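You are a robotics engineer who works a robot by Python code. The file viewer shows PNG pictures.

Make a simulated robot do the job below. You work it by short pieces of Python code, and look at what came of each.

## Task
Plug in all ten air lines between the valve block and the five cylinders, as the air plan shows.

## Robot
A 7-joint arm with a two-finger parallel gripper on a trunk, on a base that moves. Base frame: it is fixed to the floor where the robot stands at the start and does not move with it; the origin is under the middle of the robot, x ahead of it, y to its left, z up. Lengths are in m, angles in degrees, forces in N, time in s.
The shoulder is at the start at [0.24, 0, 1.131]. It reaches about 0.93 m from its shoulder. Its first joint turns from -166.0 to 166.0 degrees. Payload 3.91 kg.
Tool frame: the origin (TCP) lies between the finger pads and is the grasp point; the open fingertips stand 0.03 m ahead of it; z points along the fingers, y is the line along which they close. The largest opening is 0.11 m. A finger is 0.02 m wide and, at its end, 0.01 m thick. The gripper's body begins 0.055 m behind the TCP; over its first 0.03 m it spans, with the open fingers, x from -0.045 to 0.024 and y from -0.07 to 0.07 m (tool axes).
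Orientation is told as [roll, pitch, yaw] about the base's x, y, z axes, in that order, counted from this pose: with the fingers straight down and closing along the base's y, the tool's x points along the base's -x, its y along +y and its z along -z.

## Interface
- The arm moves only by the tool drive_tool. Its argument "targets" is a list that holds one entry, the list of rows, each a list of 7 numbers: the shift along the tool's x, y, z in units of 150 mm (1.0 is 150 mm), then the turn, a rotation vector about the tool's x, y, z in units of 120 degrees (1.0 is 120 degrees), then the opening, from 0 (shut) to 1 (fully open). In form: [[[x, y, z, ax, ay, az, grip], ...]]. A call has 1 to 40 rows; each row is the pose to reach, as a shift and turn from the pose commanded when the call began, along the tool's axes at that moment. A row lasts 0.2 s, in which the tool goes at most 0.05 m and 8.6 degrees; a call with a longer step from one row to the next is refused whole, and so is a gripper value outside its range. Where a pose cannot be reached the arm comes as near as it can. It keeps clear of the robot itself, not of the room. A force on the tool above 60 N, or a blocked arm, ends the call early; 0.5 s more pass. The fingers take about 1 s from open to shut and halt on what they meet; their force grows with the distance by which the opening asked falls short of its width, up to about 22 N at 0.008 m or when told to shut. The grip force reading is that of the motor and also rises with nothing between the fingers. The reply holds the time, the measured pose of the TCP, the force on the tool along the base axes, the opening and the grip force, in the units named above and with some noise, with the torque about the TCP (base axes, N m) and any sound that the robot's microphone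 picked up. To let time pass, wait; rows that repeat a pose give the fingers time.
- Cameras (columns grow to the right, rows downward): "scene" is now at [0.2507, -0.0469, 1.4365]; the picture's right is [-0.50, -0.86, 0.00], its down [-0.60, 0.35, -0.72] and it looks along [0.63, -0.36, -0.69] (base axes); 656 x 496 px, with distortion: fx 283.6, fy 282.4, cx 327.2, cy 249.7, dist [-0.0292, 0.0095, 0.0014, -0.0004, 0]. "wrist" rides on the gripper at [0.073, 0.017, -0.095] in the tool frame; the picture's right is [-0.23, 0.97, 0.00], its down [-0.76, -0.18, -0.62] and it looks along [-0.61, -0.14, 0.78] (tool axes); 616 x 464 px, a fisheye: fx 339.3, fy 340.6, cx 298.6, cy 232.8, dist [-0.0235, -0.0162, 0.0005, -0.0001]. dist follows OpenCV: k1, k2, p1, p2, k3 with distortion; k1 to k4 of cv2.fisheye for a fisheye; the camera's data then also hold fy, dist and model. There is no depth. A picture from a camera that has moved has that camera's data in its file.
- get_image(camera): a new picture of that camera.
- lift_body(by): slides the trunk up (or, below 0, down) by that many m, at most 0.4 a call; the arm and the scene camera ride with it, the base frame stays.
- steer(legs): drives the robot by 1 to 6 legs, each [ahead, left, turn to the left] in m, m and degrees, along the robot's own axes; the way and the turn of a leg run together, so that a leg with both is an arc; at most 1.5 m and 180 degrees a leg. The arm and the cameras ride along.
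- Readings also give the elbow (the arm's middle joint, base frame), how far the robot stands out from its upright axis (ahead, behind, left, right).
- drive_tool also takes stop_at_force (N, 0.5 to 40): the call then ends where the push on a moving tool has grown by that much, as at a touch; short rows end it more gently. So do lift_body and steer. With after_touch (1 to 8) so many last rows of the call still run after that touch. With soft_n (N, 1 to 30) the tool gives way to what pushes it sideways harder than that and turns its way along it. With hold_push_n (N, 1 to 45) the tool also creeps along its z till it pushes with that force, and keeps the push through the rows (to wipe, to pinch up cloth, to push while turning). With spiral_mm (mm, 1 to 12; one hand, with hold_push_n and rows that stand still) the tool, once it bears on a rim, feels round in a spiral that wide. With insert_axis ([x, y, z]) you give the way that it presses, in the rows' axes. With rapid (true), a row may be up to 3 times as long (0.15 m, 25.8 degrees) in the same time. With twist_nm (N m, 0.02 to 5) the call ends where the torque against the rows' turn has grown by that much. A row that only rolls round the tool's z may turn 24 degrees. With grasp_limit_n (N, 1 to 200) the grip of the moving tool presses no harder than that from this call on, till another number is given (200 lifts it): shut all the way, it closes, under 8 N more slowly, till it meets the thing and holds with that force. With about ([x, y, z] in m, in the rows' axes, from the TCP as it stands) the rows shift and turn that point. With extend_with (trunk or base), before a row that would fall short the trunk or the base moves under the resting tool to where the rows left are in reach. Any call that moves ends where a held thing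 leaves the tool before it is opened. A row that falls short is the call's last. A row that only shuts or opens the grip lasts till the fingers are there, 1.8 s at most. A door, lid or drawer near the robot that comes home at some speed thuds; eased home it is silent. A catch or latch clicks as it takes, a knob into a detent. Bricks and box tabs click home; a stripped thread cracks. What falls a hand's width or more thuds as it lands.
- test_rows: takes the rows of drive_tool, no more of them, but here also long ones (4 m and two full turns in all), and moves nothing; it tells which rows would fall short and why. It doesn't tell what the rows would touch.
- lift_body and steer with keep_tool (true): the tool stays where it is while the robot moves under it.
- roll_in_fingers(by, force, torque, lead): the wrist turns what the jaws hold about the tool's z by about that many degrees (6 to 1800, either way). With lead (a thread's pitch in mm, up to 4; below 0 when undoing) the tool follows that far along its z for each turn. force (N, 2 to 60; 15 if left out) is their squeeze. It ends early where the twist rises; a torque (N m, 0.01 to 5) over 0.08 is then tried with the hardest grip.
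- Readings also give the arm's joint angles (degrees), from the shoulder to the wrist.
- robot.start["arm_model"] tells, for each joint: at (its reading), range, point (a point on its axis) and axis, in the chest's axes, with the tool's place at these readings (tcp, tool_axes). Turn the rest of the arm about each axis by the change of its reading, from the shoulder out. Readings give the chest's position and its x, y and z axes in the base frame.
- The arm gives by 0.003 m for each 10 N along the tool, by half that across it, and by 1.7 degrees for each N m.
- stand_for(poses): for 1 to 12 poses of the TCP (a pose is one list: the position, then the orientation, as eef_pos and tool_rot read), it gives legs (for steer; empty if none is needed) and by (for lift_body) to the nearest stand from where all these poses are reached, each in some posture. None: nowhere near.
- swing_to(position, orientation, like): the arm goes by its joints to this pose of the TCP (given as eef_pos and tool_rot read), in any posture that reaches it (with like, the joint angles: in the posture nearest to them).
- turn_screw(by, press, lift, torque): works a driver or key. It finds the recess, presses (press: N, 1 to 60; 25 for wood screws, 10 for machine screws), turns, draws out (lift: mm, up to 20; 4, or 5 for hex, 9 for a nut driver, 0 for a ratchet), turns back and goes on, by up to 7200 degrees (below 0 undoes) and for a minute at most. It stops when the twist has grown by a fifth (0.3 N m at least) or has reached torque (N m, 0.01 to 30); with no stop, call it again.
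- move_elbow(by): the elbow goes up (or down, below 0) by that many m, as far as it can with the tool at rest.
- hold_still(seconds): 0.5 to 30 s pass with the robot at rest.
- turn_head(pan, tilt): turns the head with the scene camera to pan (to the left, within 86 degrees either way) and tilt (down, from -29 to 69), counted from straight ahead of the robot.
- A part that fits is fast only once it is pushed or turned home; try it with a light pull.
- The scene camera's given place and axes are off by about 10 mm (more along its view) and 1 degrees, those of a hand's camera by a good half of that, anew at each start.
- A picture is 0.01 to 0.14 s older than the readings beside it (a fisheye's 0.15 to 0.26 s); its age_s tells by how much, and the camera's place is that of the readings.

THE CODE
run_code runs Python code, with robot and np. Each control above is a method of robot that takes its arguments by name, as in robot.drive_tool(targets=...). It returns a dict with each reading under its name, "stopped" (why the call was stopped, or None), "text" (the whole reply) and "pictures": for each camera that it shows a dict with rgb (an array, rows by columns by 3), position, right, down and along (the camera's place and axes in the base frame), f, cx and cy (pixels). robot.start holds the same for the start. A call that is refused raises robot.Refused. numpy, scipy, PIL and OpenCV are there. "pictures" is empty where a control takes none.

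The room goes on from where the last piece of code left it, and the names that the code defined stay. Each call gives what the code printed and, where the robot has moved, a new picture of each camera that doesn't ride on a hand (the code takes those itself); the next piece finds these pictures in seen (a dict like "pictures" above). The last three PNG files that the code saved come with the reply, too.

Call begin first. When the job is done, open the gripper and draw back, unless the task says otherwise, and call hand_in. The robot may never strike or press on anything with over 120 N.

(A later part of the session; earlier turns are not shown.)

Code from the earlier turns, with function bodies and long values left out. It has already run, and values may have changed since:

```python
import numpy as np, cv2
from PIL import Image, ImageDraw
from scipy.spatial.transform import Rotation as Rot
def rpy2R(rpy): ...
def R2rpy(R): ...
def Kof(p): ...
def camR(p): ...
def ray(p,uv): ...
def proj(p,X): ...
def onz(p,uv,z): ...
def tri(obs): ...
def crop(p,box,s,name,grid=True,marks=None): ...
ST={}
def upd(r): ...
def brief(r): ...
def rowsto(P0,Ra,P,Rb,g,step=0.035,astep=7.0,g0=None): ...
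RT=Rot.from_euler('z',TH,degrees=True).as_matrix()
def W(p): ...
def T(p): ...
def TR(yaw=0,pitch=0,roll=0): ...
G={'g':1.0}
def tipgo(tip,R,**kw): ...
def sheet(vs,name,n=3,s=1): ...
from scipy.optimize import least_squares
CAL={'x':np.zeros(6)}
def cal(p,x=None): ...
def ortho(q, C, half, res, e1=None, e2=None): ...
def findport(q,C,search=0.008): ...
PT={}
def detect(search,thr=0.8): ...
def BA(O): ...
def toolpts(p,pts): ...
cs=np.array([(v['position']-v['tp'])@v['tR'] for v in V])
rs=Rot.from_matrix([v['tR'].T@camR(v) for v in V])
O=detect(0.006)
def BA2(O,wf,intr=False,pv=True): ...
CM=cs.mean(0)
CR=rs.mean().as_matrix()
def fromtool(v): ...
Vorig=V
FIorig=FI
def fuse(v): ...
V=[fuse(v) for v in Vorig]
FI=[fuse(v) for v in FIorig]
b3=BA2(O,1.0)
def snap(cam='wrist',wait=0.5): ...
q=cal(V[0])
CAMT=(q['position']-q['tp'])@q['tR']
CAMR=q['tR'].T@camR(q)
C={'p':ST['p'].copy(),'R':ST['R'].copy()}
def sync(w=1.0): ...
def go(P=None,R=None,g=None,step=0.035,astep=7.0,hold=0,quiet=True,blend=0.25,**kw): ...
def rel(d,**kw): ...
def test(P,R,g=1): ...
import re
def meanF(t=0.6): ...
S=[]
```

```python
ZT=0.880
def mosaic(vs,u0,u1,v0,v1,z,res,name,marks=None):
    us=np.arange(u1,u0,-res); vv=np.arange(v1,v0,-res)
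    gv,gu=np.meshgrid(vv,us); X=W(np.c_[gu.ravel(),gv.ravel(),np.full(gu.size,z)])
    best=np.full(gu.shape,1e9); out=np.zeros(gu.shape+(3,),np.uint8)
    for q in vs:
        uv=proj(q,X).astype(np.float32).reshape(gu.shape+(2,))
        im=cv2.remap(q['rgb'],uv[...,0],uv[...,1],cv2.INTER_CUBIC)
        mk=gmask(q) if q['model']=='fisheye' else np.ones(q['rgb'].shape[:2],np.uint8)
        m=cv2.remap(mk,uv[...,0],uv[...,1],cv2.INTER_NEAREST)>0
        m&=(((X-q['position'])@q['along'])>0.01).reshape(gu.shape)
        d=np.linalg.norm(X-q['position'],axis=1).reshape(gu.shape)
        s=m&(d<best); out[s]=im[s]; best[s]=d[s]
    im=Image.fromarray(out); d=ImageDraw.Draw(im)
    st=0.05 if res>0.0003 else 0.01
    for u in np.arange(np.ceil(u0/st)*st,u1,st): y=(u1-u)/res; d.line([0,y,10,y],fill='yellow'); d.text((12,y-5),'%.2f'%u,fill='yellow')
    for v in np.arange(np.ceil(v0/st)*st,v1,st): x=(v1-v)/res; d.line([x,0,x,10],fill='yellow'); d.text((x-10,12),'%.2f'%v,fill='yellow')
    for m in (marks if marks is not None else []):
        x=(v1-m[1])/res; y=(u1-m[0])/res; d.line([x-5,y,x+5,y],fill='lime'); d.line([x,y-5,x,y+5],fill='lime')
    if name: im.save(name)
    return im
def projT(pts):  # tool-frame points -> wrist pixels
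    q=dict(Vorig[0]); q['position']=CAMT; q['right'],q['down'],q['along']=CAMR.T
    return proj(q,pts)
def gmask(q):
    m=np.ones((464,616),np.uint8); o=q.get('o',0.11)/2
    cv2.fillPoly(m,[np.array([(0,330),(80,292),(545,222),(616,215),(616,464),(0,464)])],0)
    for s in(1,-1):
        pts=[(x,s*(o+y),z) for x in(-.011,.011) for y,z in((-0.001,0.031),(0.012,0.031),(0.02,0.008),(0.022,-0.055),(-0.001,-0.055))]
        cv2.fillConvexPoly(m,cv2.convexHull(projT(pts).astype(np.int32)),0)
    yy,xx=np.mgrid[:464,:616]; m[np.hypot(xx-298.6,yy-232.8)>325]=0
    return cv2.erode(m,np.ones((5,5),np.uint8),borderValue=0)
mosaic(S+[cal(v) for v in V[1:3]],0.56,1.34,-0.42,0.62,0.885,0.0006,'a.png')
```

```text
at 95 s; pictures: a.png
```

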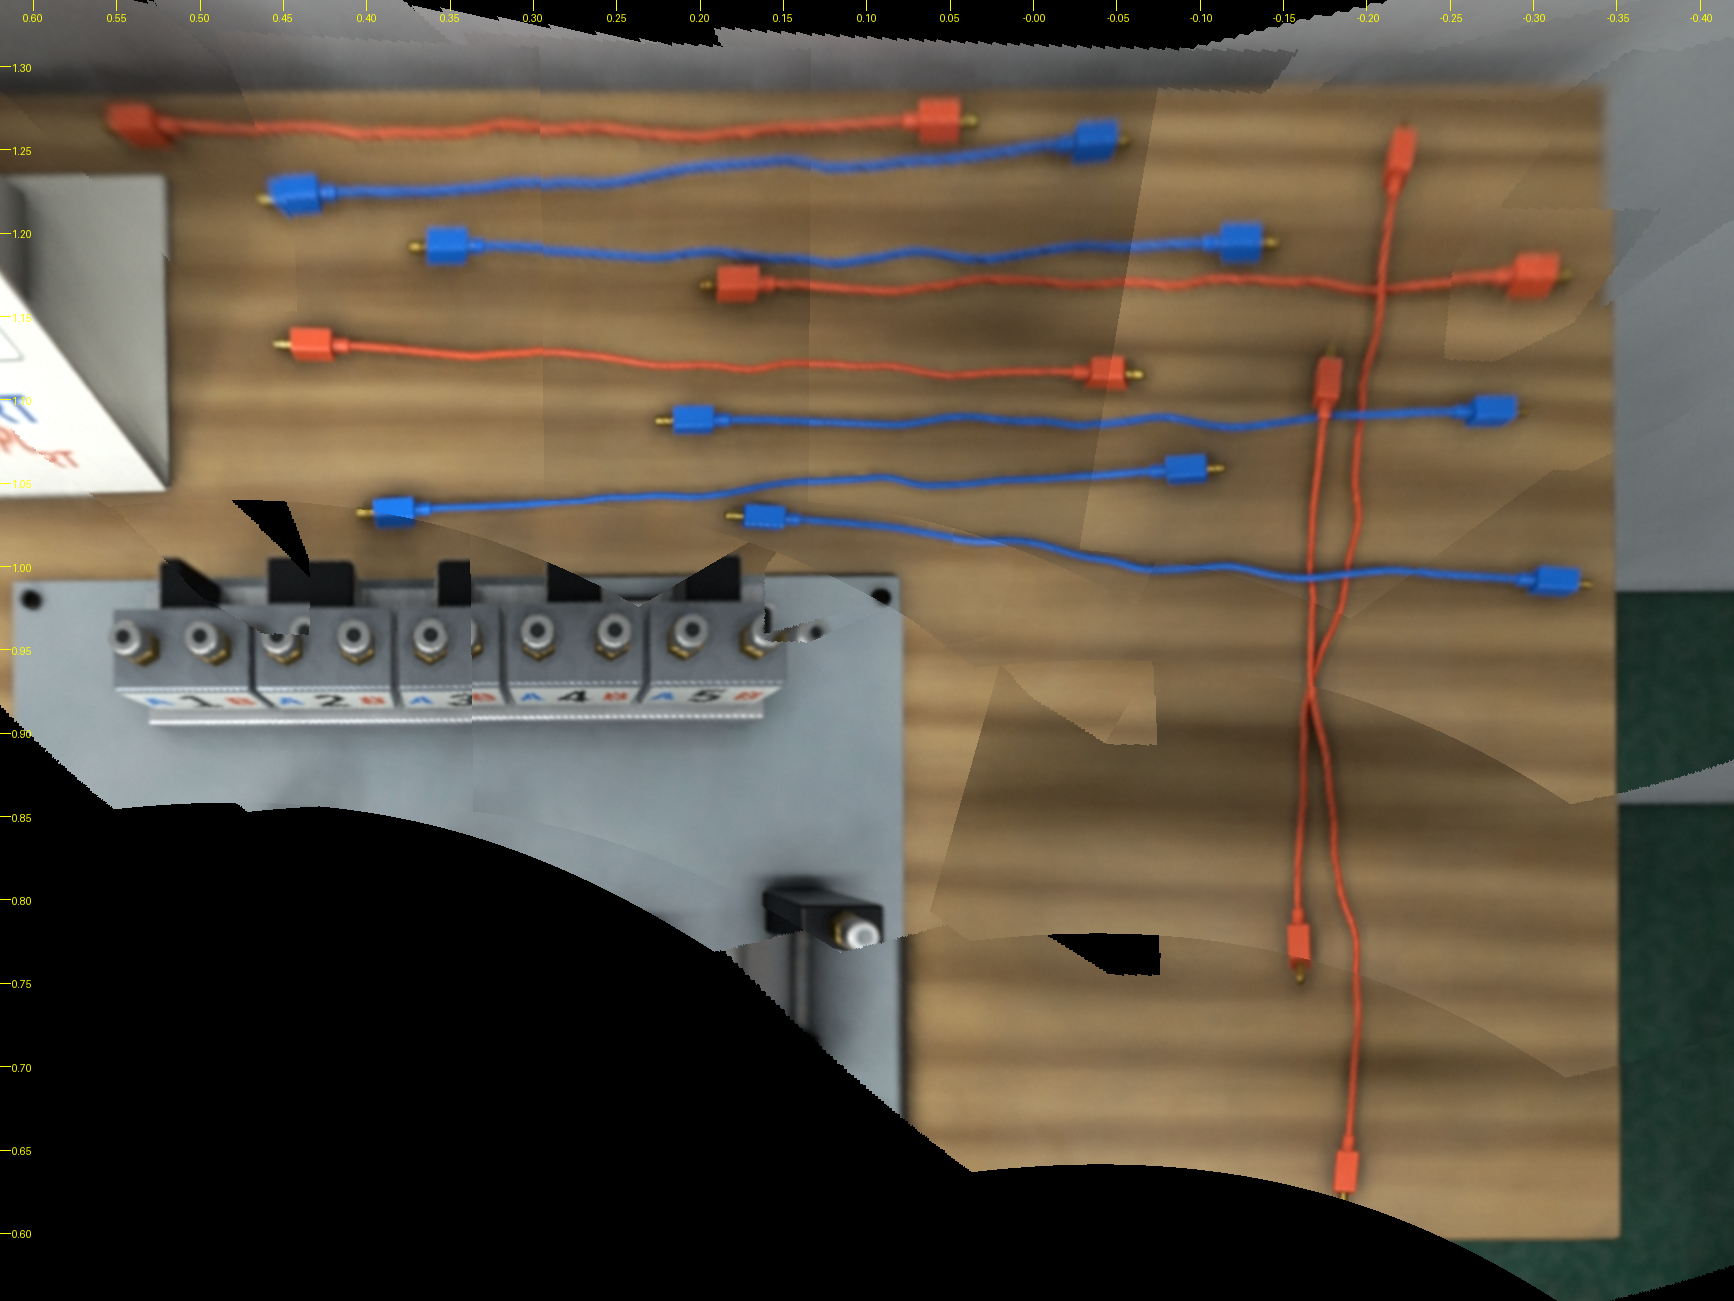

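```python
tipgo((0.85,-0.1,1.05),TR(0,0))
tipgo((0.85,-0.1,1.05),TR(-100,0))
tipgo((0.8,-0.15,1.05),TR(-190,-10),quiet=False); B1=snap()
tipgo((0.62,-0.25,1.05),TR(-215,-20),quiet=False); B2=snap()
Image.fromarray(np.hstack([B1['rgb'][::-1,::-1],B2['rgb'][::-1,::-1]])).resize((1848,696),Image.BICUBIC).save('a.png')
```

```text
go err 0.0015 0.3 T[ 0.8062 -0.1504  1.0787] t 105 pos [0.6696, -0.4735, 1.0787] rot [0.0, -10.2, 145.1] F [0.1, 0.3, -0.1] T [0.0, 0.03, 0.01] open 0.1099 gf 0.1 q [-4.0, 100.2, 80.5, 85.4, -109.5, -103.0, 105.0] | joints allow a turn about the tool's z of: [70.0, -290.0]
go err 0.0024 0.3 T[ 0.6299 -0.2576  1.0774] t 108 pos [0.4646, -0.4972, 1.0774] rot [-0.3, -19.9, 120.4] F [0.6, 0.3, 0.4] T [0.02, 0.01, -0.02] open 0.1099 gf 0.1 q [18.1, 100.3, 83.3, 84.0, -118.5, -104.7, 107.8] | joints allow a turn about the tool's z of: [60.0, -290.0]
at 108 s; pictures: scene, a.png
```

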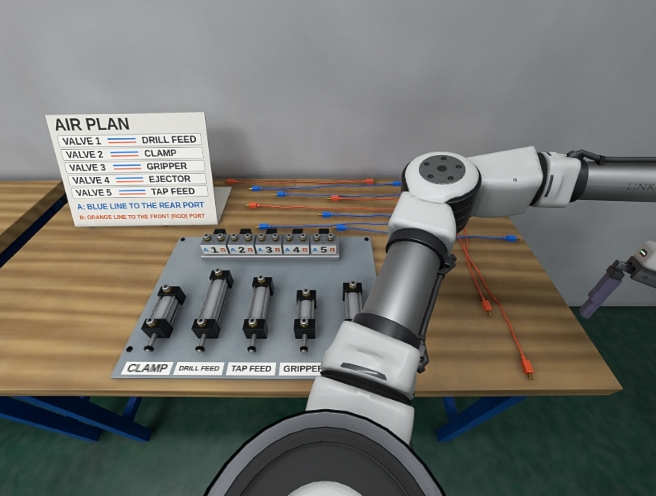

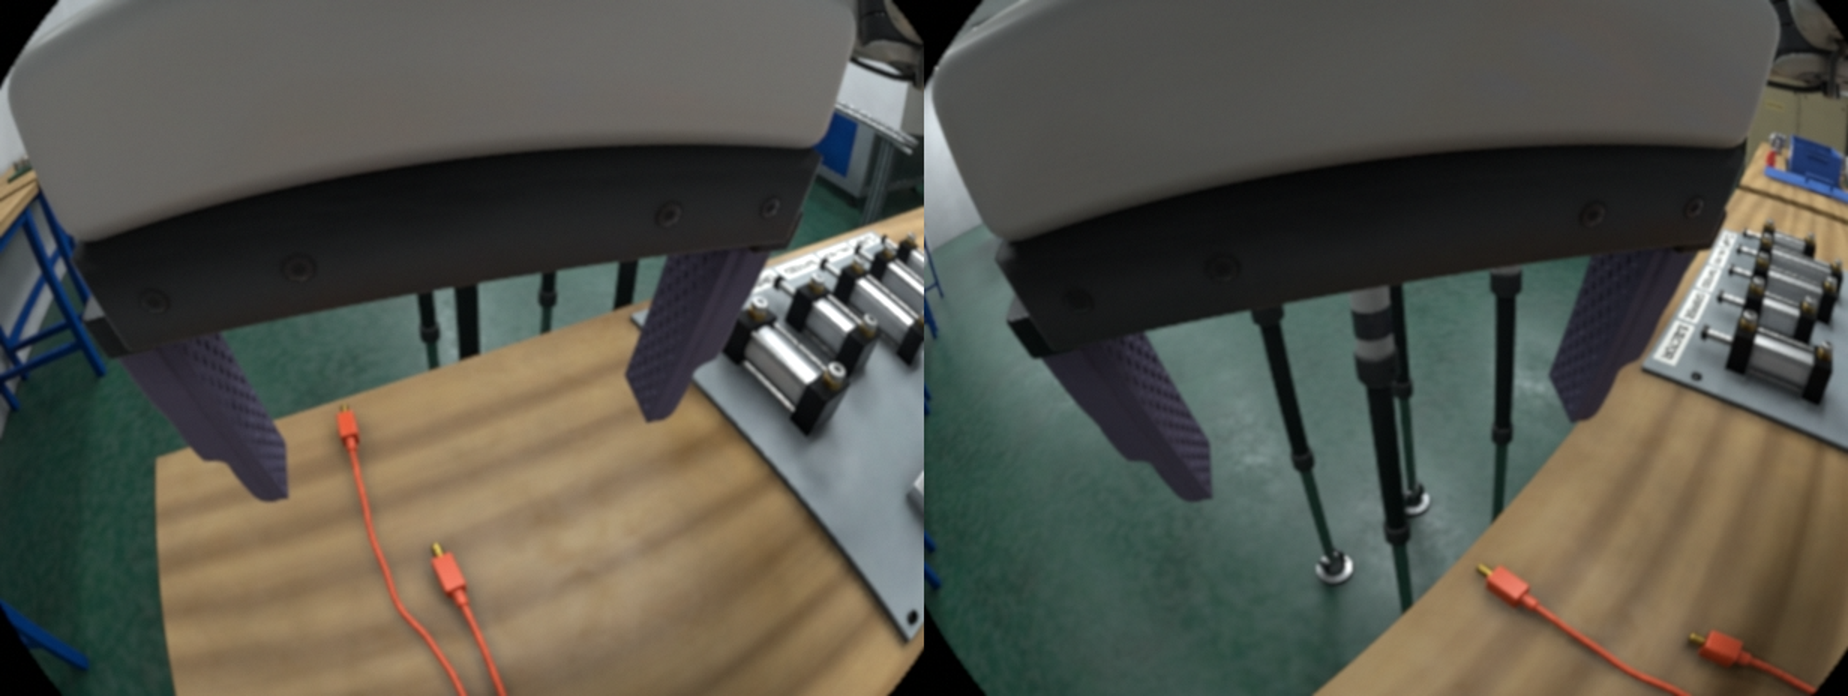

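```python
R_=TR(-235,-50); P_=W((0.55,-0.28,1.02))
print(test(P_,R_))
r=go(P_,R_,quiet=False); B3=snap()
u0=0.17
mk=[proj(B3,W((u0+d,0.2+dv,z))) for d in (0.2,0.25,0.3,0.34) for z in (0.84,0.88) for dv in (-0.12,)]
crop(B3,(0,0,616,464),2,None,marks=mk).rotate(180).save('a.png')
```

```text
every row is in reach
go err 0.0003 0.2 T[ 0.5501 -0.2797  1.02  ] t 110 pos [0.3829, -0.484, 1.02] rot [0.2, -50.1, 100.1] F [-1.3, 0.3, 0.0] T [0.0, 0.03, -0.01] open 0.1099 gf 0.1 q [39.4, 101.1, 107.6, 62.9, -144.4, -115.4, 130.9] | joints allow a turn about the tool's z of: [40.0, -310.0]
at 110 s; pictures: scene, a.png
```

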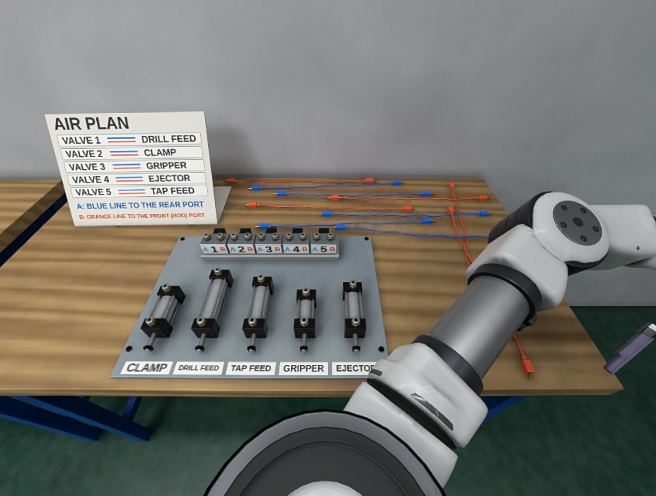

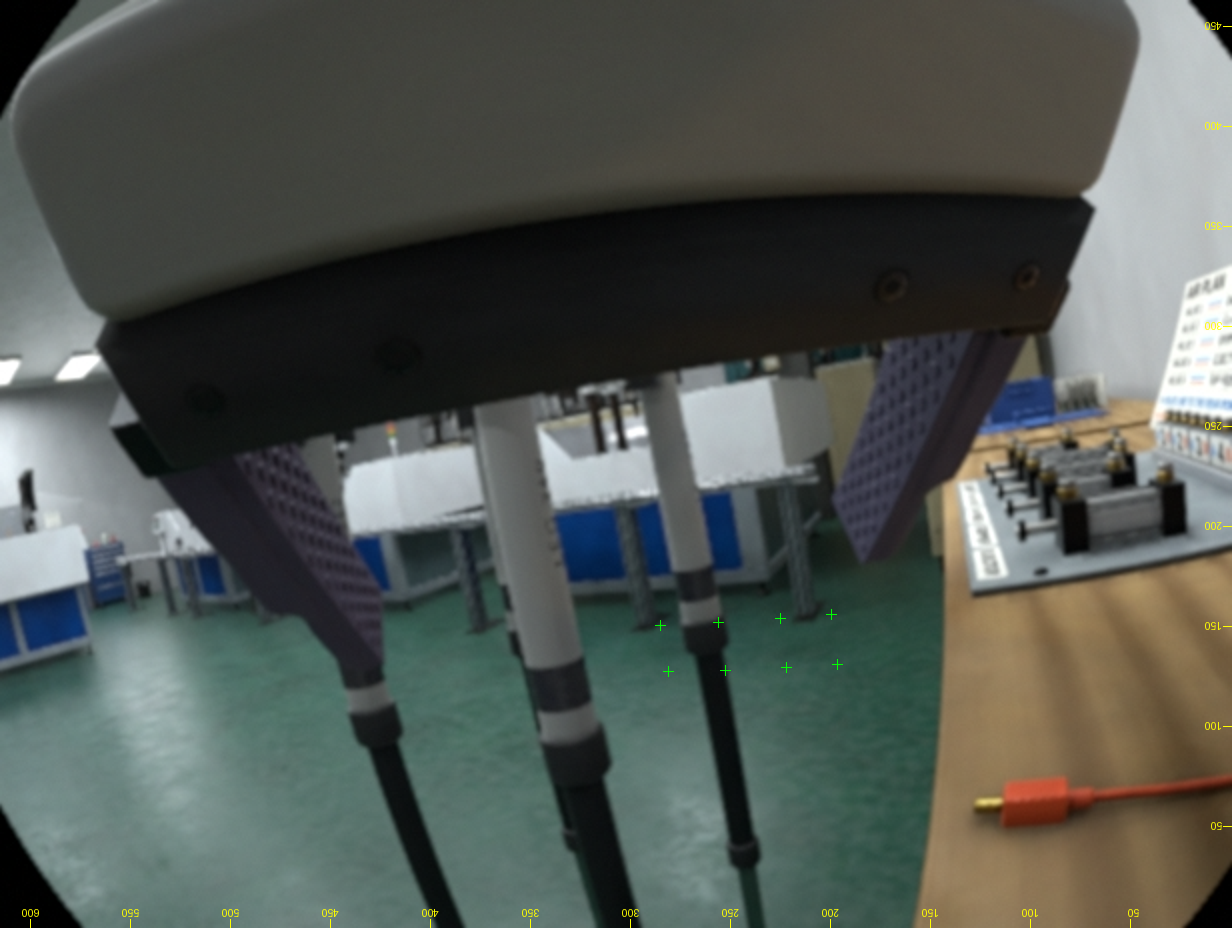

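```python
tipgo((0.75,-0.2,1.08),TR(-190,0))
tipgo((0.9,-0.05,1.05),TR(-90,0))
AL=40.
def Rpick(ang):  # ang: direction of the pin in the table frame, deg (0=+u, 90=+v)
    return TR(ang-180,90-AL)
print(test(W((1.03,0.161,0.93))-Rpick(90)[:,2]*0.03,Rpick(90)))
tipgo((1.03,0.161,0.95),Rpick(88),g=0.4,quiet=False); q1=snap()
tipgo((1.03,0.15,0.915),Rpick(88),quiet=False); q2=snap()
Image.fromarray(np.hstack([q1['rgb'],q2['rgb']])).resize((1848,696),Image.BICUBIC).save('a.png')
a_=mosaic([q1],1.0,1.06,0.12,0.2,0.894,0.0001,None); b_=mosaic([q2],1.0,1.06,0.12,0.2,0.894,0.0001,None)
Image.fromarray(np.hstack([a_,b_])).save('b.png'); print(T(q1['position']),T(q2['position']))
```

```text
every row is in reach
go err 0.0017 0.5 T[1.0288 0.1387 0.9678] t 118 pos [0.9926, -0.3039, 0.9678] rot [-0.1, 50.3, -116.4] F [-0.3, -0.3, 0.3] T [-0.03, -0.02, 0.04] open 0.0444 gf 0.0 q [-6.3, 103.2, 122.0, 61.7, -83.7, -106.7, 44.0] | joints allow a turn about the tool's z of: [120.0, -210.0]
go err 0.0008 0.1 T[1.0292 0.1264 0.9337] t 120 pos [0.9879, -0.3152, 0.9337] rot [0.1, 50.1, -116.7] F [0.3, 0.0, 0.3] T [-0.03, -0.01, -0.02] open 0.0444 gf 0.0 q [-4.5, 99.4, 122.3, 59.8, -81.9, -105.5, 42.5] | joints allow a turn about the tool's z of: [130.0, -210.0]
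[1.0425 0.1035 1.0903] [1.0417 0.0913 1.0563]
at 120 s; pictures: scene, a.png, b.png
```

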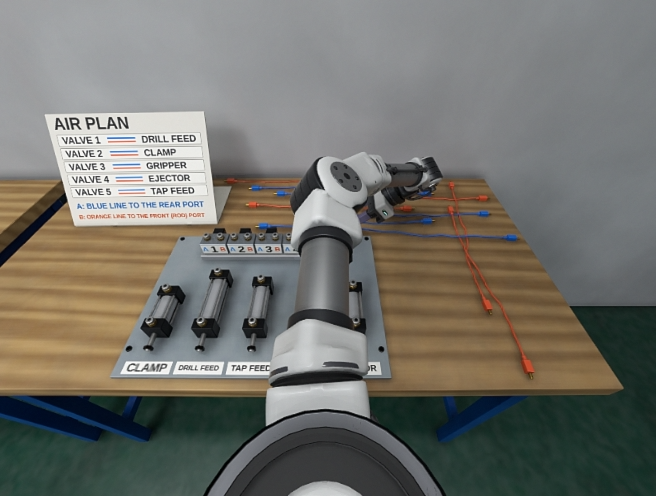

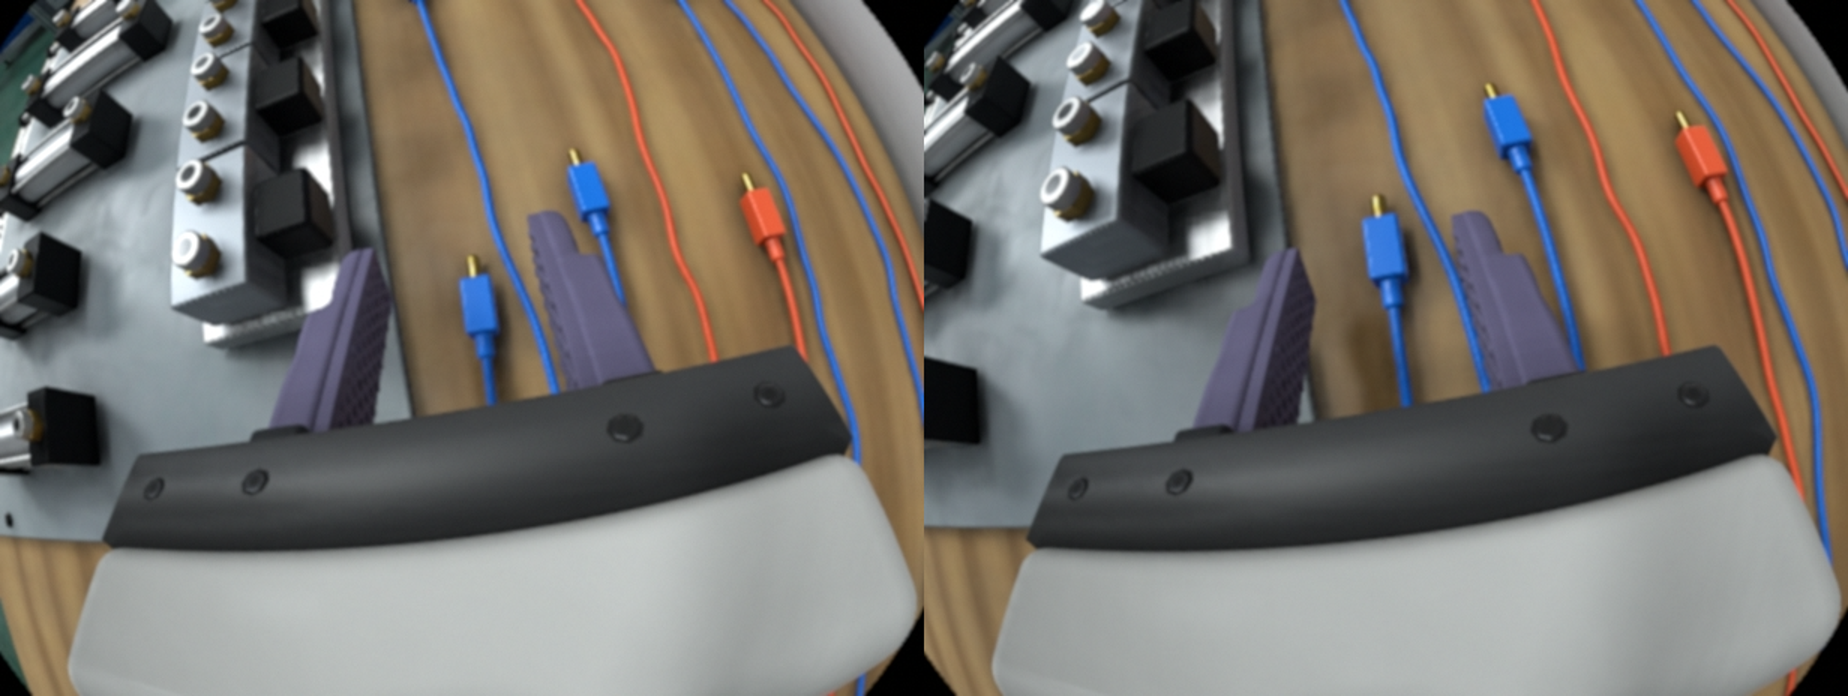

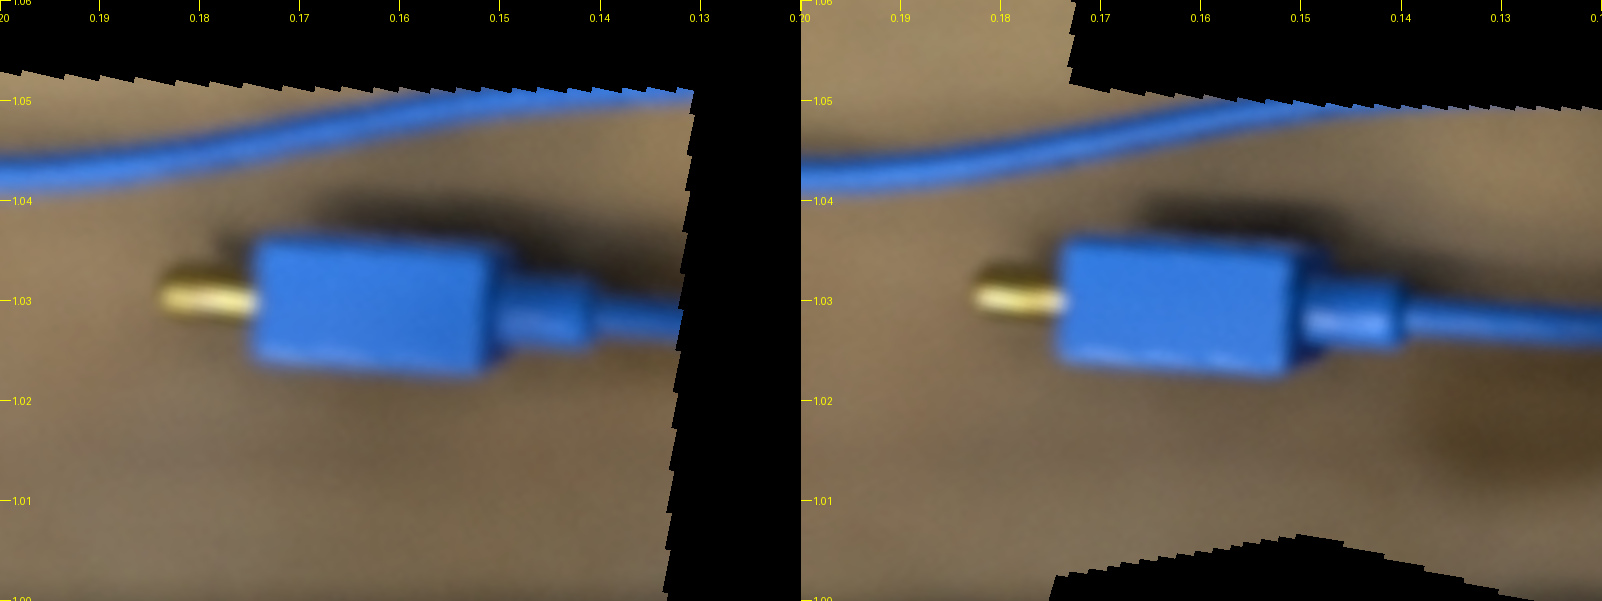

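```python
DIM=dict(L=0.024,Wd=0.013,H=0.013,rr=0.0035,rl=0.010,pl=0.012,pr=0.0022)
def soft(rgb,col):
    f=rgb.astype(np.float32); R_,G_,B_=f[...,0],f[...,1],f[...,2]; s=R_+G_+B_+15
    if col=='b': return np.clip(((B_-R_)/s-0.03)/0.22,0,1)
    return np.clip(((R_-G_)/s-0.12)/0.17,0,1)
_th=np.linspace(0,2*np.pi,12,endpoint=False)
def cylv(x0,x1,r): return np.array([(x,r*np.cos(t),r*np.sin(t)) for x in(x0,x1) for t in _th])
def parts(D):
    box=np.array([(a*D['L']/2,b*D['Wd']/2,c*D['H']/2) for a in(-1,1) for b in(-1,1) for c in(-1,1)])
    return box,cylv(-D['L']/2-D['rl'],-D['L']/2,D['rr']),cylv(D['L']/2,D['L']/2+D['pl'],D['pr'])
def sdpoly(uv,px):
    h=cv2.convexHull(uv.astype(np.float32),returnPoints=False).ravel(); P=uv[h]; E=np.roll(P,-1,0)-P
    N=np.c_[E[:,1],-E[:,0]]; N/=np.linalg.norm(N,axis=1)[:,None]+1e-9
    if ((P.mean(0)-P)*N).sum(1).mean()>0: N=-N
    return (px@N.T-(P*N).sum(1)).max(1)
def fingersd(q,px,o=None):
    o=(q['o'] if o is None else o)/2+0.0008; out=np.full(len(px),1e3)
    for s in(1,-1):
        pts=np.array([(x,s*(o+y),z) for x in(-.0102,.0102) for y,z in((0,0.0295),(0.011,0.0295),(0.02,0.008),(0.022,-0.055),(0,-0.055))])
        out=np.minimum(out,sdpoly(projT(pts),px))
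    return out
def plugR(ang,pitch=0,roll=0): return RT@Rot.from_euler('xyz',[roll,-pitch,ang],degrees=True).as_matrix()
def fitplug(qs,col,posef,x0,sig,D=DIM,bands=(8,4,3),useg=True):
    x=np.array(x0,float); x0=x.copy(); sig=np.array(sig,float)
    for band in bands:
        data=[]
        for q in qs:
            X,R_,D_=posef(x,q); b,c,pn=[proj(q,X+p@R_.T) for p in parts(D_)]
            al=np.vstack([b,c]); lo=np.maximum(al.min(0)-band-2,0).astype(int); hi=np.minimum(al.max(0)+band+2,np.array(q['rgb'].shape[1::-1])-1).astype(int)
            gx,gy=np.meshgrid(np.arange(lo[0],hi[0]+1),np.arange(lo[1],hi[1]+1)); px=np.c_[gx.ravel(),gy.ravel()]
            sd=np.minimum(sdpoly(b,px),sdpoly(c,px)); m=np.abs(sd)<band
            hose=proj(q,X+cylv(-0.05,-D_['L']/2-D_['rl']+0.002,0.006)@R_.T); m&=sdpoly(hose,px)>0
            m&=sdpoly(pn,px)>1.0
            if useg is True and q['model']=='fisheye': m&=gmask(q)[px[:,1],px[:,0]]>0
            elif callable(useg): m&=useg(q,px)
            px=px[m]; data.append((px,soft(q['rgb'],col)[px[:,1],px[:,0]]))
        w=max(0.6,band/5)
        def res(y):
            out=[]
            for q,(px,s) in zip(qs,data):
                X,R_,D_=posef(y,q); b,c,_=[proj(q,X+p@R_.T) for p in parts(D_)]
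                sd=np.minimum(sdpoly(b,px),sdpoly(c,px))
                out.append(1/(1+np.exp(np.clip(sd/w,-30,30)))-s)
            out.append((y-x0)/sig*0.5)
            return np.concatenate(out)
        s=least_squares(res,x,x_scale=np.minimum(sig,np.where(sig<0.1,0.001,3)),loss='soft_l1',f_scale=0.3,diff_step=None,max_nfev=25); x=s.x
    return x,float(np.sqrt((s.fun**2).mean()))
def drawplug(q,X,R_,D=DIM,half=45,s=6,extra=None):
    c=proj(q,X); x0,y0=int(c[0]-half),int(c[1]-half)
    im=crop(q,(x0,y0,x0+2*half,y0+2*half),s,None,grid=False,marks=extra); d=ImageDraw.Draw(im)
    for p in parts(D):
        uv=proj(q,X+p@R_.T); h=cv2.convexHull(uv.astype(np.float32))[:,0]
        pts=[((a-x0+.5)*s,(b-y0+.5)*s) for a,b in h]; d.line(pts+pts[:1],fill='lime')
    return np.array(im)
def pf(x,q):
    D=dict(DIM); D.update(L=x[4],Wd=x[5],H=x[6],rr=x[7]); return W((x[0],x[1],x[3])),plugR(x[2]),D
qs=[q1,q2,S[5],S[4],cal(V[2])]
x,e=fitplug(qs,'b',pf,[1.03,0.162,87,0.8865,0.024,0.013,0.013,0.0035],[.01,.01,20,.005,.005,.005,.005,.002]); print(x,e)
Image.fromarray(np.hstack([drawplug(q,*pf(x,q),half=40,s=4.5) for q in qs])).save('a.png')
```

```text
[ 1.0296  0.1629 86.629   0.8884  0.0226  0.013   0.0123  0.0042] 0.1770216927638009
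at 120 s; pictures: a.png
```

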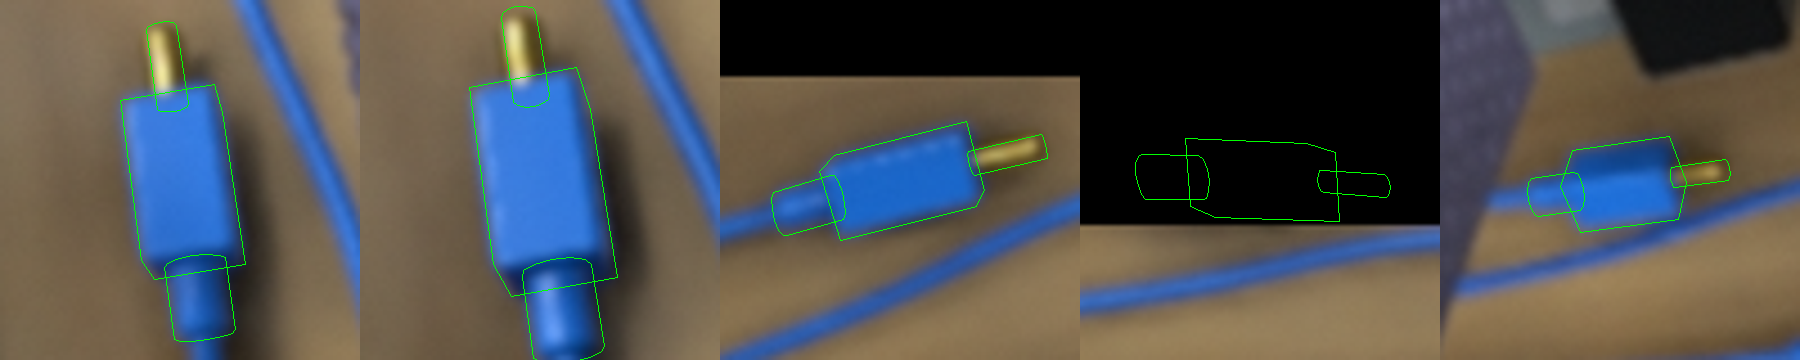

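```python
DIM.update(L=0.0226,Wd=0.013,H=0.0126,rr=0.004)
ZT=0.882; ZP=0.8882; TIP=0.028
def locate(qs,col,u,v,ang,z=ZP,free=False,bands=(14,8,4,3)):
    def pf(x,q): return W((x[0],x[1],x[3])),plugR(x[2],x[4],x[5]),DIM
    x,e=fitplug(qs,col,pf,[u,v,ang,z,0,0],[.02,.02,30,0.004 if free else 1e-5,8 if free else 0.11,15 if free else 0.11],bands=bands)
    return x,e,pf
def grasp_pose(x,lift=0.0,side=0.0,back=0.0):
    R_=Rpick(x[2]); a=W((np.cos(np.radians(x[2])),np.sin(np.radians(x[2])),0))
    al=np.radians(AL)
    tip=W((x[0],x[1],x[3]))+a*(0.01*np.sin(al)-0.0005-back)+np.array([0,0,0.01*np.cos(al)+0.001-0.0062+lift])+R_[:,1]*side
    return tip-R_[:,2]*TIP,R_
def servo(q,P,R_,**kw):
    # move by the difference between the wanted pose and the pose fused at picture q
    return go(C['p']+(P-q['tp']),R_@q['tR'].T@C['R'],blend=0,**kw)
x,e,pf_=locate([q2],'b',1.03,0.162,87); print(x,e)
P,R_=grasp_pose(x,lift=0.016,side=-0.001)
servo(q2,P,R_,g=0.018/0.11,hold=3,quiet=False)
q3=snap(); x3,e,pf_=locate([q3],'b',*x[:3],bands=(6,3)); print(x3,e,ST['o'])
P,R_=grasp_pose(x3,lift=0.016,side=-0.001); print(T(P-q3['tp']))
Image.fromarray(drawplug(q3,*pf_(x3,q3),half=70,s=6)).save('a.png')
```

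```text
[ 1.0295  0.1628 86.6623  0.8882 -0.0049 -0.0228] 0.14129297493842863
go err 0.0013 0.3 T[1.0278 0.1468 0.9236] t 121 pos [0.9951, -0.2961, 0.9236] rot [0.2, 50.1, -117.8] F [0.0, 0.1, -0.3] T [0.04, 0.0, 0.0] open 0.0185 gf 0.2 q [-7.0, 99.6, 123.5, 62.8, -81.4, -103.1, 42.2] | mean force: [0.24, 0.23, -0.3] / joints allow a turn about the tool's z of: [130.0, -220.0]
[ 1.0297  0.1631 86.3532  0.8882 -0.0023 -0.0127] 0.12775491041117534 0.0185
[-0.0005  0.0009  0.0009]
at 121 s; pictures: scene, a.png
```

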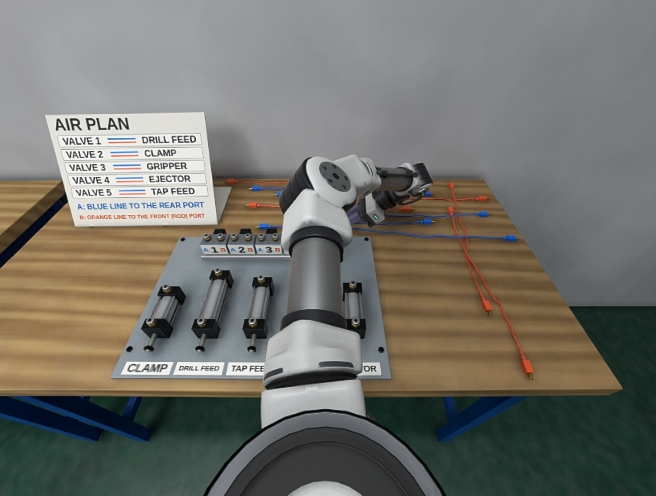

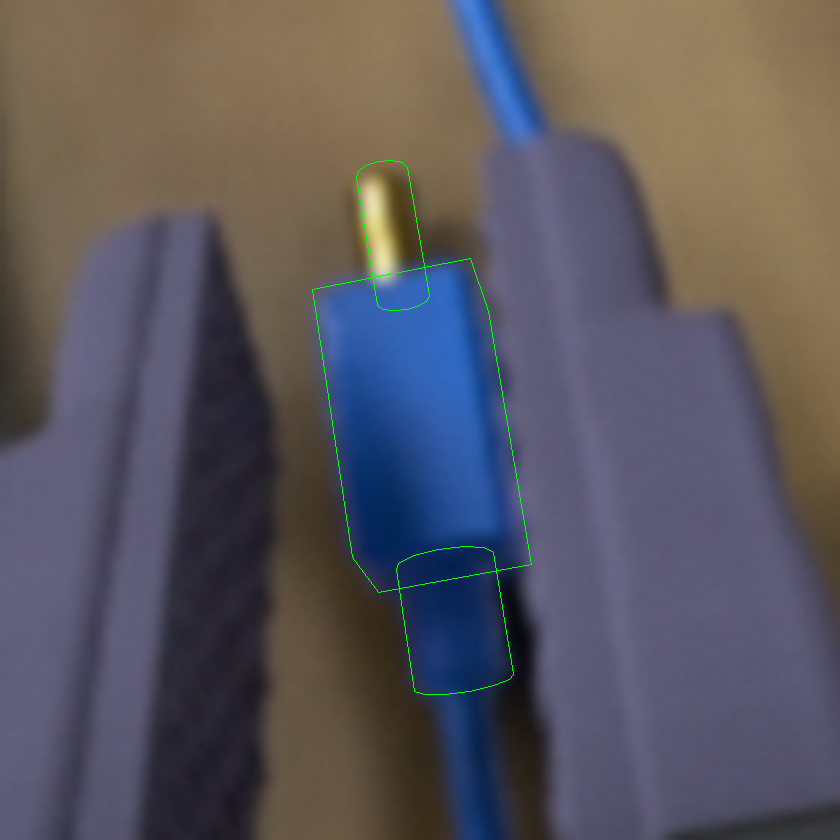

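```python
servo(q3,P,R_)
r=rel((0,0,-0.019),step=0.002,stop_at_force=2.5,quiet=False)
q4=snap(); Pg,_=grasp_pose(x3); print('above planned',T(q4['tp']-Pg))
if r['stopped']: rel((0,0,0.0007))
r=go(g=0,hold=2,blend=0,quiet=False)
q5=snap()
r=rel((0,0,0.03),step=0.01,quiet=False)
q6=snap()
def inhand(q,col,x0=None,sig=(0.004,0.0005,6,0.0005,2),bands=(10,5,3)):
    al=np.radians(AL); a=np.array([np.sin(al),0,np.cos(al)]); n=np.array([np.cos(al),0,-np.sin(al)]); B=np.c_[a,np.cross(n,a),n]
    c0=np.array([0,0,TIP])-a*(0.01*np.sin(al)-0.0005)-n*(0.01*np.cos(al)+0.001-0.0062)
    def tf(x): return c0+a*x[0]+n*x[1]+np.array([0,x[3],0]),B@Rot.from_euler('yz',[-x[2],x[4]],degrees=True).as_matrix()
    def pf(x,q): c,R_=tf(x); return q['tp']+q['tR']@c,q['tR']@R_,DIM
    x,e=fitplug([q],col,pf,np.zeros(5) if x0 is None else x0,sig,bands=bands,useg=lambda q,px: fingersd(q,px)>1.0)
    c,R_=tf(x); return x,e,c,R_,drawplug(q,*pf(x,q),half=60,s=5)
ims=[]
for q in (q5,q6):
    xh,e,c,Rh,im=inhand(q,'b'); print(xh,e,c); ims.append(im)
Image.fromarray(np.hstack(ims)).save('a.png')
```

```text
go err 0.0038 0.3 T[1.0274 0.1476 0.91  ] t 125 pos [0.9951, -0.2952, 0.91] rot [0.2, 49.8, -118.2] F [0.4, 0.5, 0.6] T [0.0, -0.03, 0.01] open 0.0185 gf 0.1 q [-7.5, 98.4, 123.3, 63.1, -80.3, -102.1, 41.8] STOPPED: stopped in row 10: the force on the tool changed by as much as was asked; the commanded pose now lies on the row's line, as far along as the tool got | joints allow a turn about the tool's z of: [130.0, -220.0] / stopped in row 10: the force on the tool changed by as much as was asked; the commanded pose now lies on the row's line, as far along as the tool got
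above planned [-0.0012  0.0006  0.0017]
go err 0.0005 0.3 T[1.0274 0.1473 0.9103] t 127 pos [0.995, -0.2955, 0.9103] rot [-0.2, 49.6, -118.6] F [-0.1, 0.0, 1.1] T [0.0, -0.01, 0.0] open 0.0117 gf 21.4 q [-7.4, 98.3, 123.2, 62.9, -80.3, -102.2, 42.1] | mean force: [0.16, 0.26, 0.3] / joints allow a turn about the tool's z of: [130.0, -220.0]
go err 0.0014 0.3 T[1.0272 0.1484 0.9418] t 128 pos [0.9952, -0.2944, 0.9418] rot [-0.2, 49.6, -118.6] F [0.1, -0.1, -0.5] T [0.01, 0.01, 0.01] open 0.0117 gf 21.8 q [-8.5, 100.9, 121.4, 64.5, -80.8, -104.3, 43.2] | joints allow a turn about the tool's z of: [130.0, -220.0]
[-0.0016 -0.0006 -0.8901  0.0001  2.8557] 0.17585699553703774 [-0.0072  0.0001  0.0242]
[-0.0007 -0.0032  4.7809  0.0006  1.6393] 0.24580622103269623 [-0.0086  0.0006  0.0265]
at 129 s; pictures: scene, a.png
```

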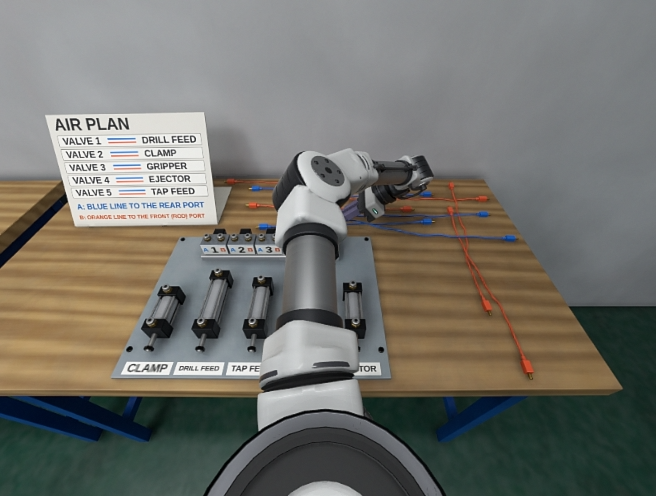

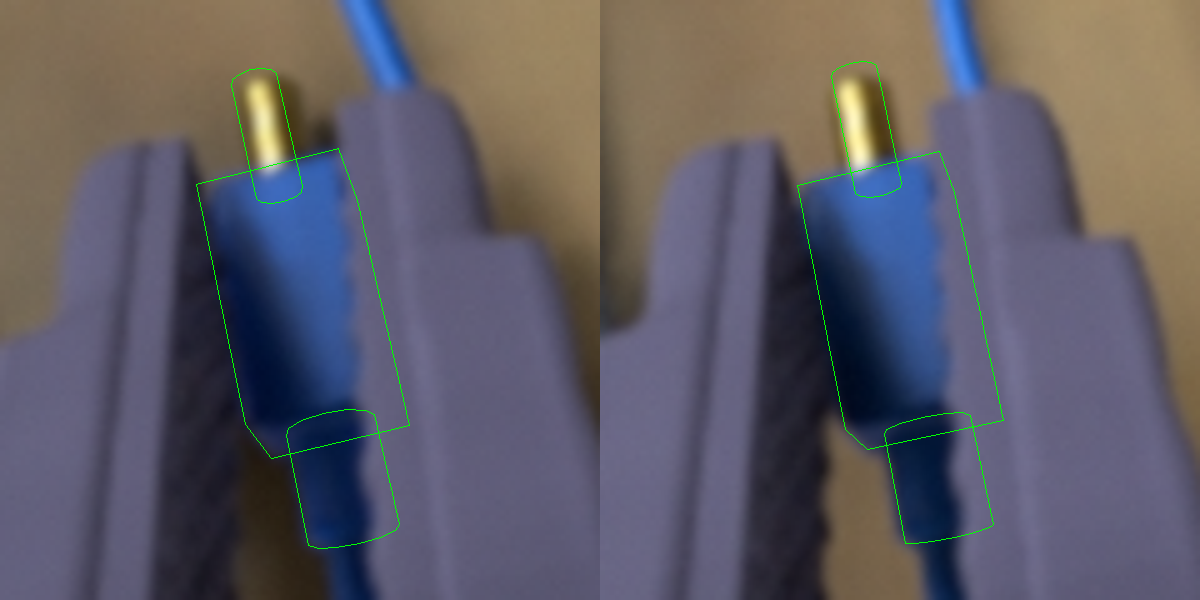

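```python
def heldpose(qclosed,col,nz):
    # nz: how far the plug's axis lies below the planned place; fit only the shift along the pin
    x,e,c,Rh,im=inhand(qclosed,col,x0=[0,-nz,0,0,0],sig=(0.004,1e-6,0.1001,1e-6,0.1001))
    return x,c,Rh,im
xh,c,Rh,im=heldpose(q6,'b',0.0024); print(xh,c)
H={'c':c,'R':Rh,'col':'b'}
def pintip(): return H['c']+H['R'][:,0]*(DIM['L']/2+0.0115)
def Rins(yaw): return TR(yaw,-AL)
def pinto(P,R_,**kw): return go(W(P)-R_@pintip(),R_,**kw)
pinto((1.02,0.17,1.02),Rpick(88),step=0.025)
s1=snap('scene')
pinto((0.96,0.21,1.02),Rins(-90),step=0.02,quiet=False)
q7=snap(); s2=snap('scene')
Image.fromarray(np.hstack([im,np.array(Image.fromarray(q7['rgb']).resize((797,600)))])).save('a.png')
```

```text
[-0.0011 -0.0024  0.0118  0.      3.8307] [-0.0082  0.      0.0258]
go err 0.0020 0.1 T[0.9604 0.2337 1.0587] t 134 pos [0.9702, -0.189, 1.0587] rot [-0.1, -40.1, -114.6] F [-0.6, -0.4, 0.0] T [0.01, 0.0, -0.01] open 0.0117 gf 21.8 q [-58.3, 87.8, 78.2, 84.5, -122.6, -83.2, 62.8] | joints allow a turn about the tool's z of: [110.0, -260.0]
at 135 s; pictures: scene, a.png
```

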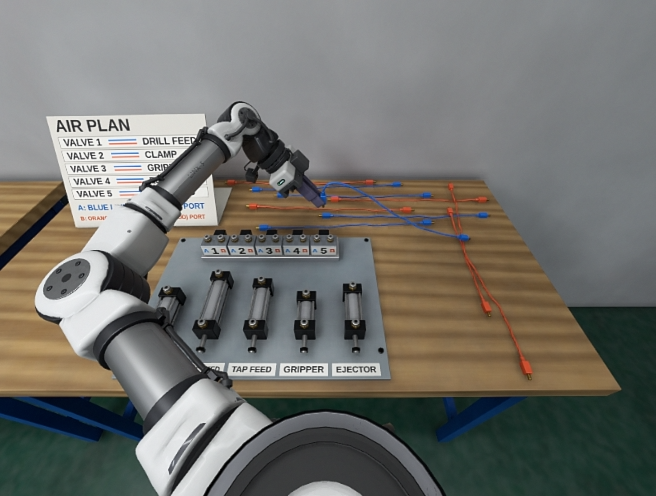

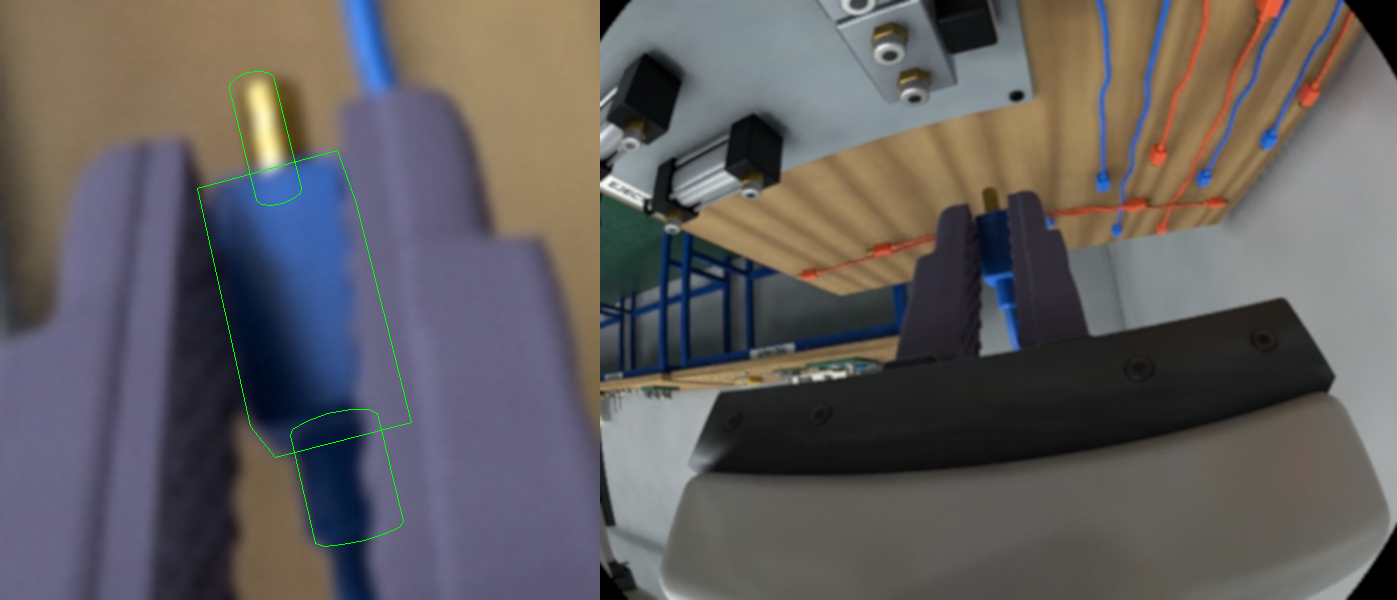

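```python
al=np.radians(AL); aT=np.array([np.sin(al),0,np.cos(al)]); nT=np.array([np.cos(al),0,-np.sin(al)]); BT=np.c_[aT,np.cross(nT,aT),nT]
H['R']=BT
def showalign(q,k,name='a.png',half=60,s=7):
    Pp=W(PT[k]); ring=[proj(q,Pp+0.0065*np.array([np.cos(t),np.sin(t),0])) for t in np.linspace(0,6.28,8,endpoint=False)]
    tipw=q['tp']+q['tR']@pintip(); below=tipw.copy(); below[2]=Pp[2]
    im=drawplug(q,q['tp']+q['tR']@H['c'],q['tR']@H['R'],half=half,s=s,extra=ring+[proj(q,below)])
    uv,sc,X=findport(q,Pp,0.004)
    print(k,'pin-port',T(tipw-Pp)*1000,'seen port-map',None if X is None else T(X-Pp)*1000,round(float(sc),2))
    if name: Image.fromarray(im).save(name)
    return im
pinto(PT['5A']+[0,0,0.03],Rins(-90),step=0.02)
q8=snap(); i1=showalign(q8,'5A',None,half=80,s=5)
servo(q8,W(PT['5A']+[0,0,0.004])-Rins(-90)@pintip(),Rins(-90),step=0.01)
q9=snap(); i2=showalign(q9,'5A',None,half=50,s=8)
Image.fromarray(np.hstack([i1,i2])).save('a.png')
```

```text
5A pin-port [ 0.745   0.7883 30.1685] seen port-map [-0.1416  0.8453  0.    ] 0.96
5A pin-port [-0.4392  0.3069  3.795 ] seen port-map [-0.5569  0.0183  0.    ] 0.92
at 138 s; pictures: scene, a.png
```

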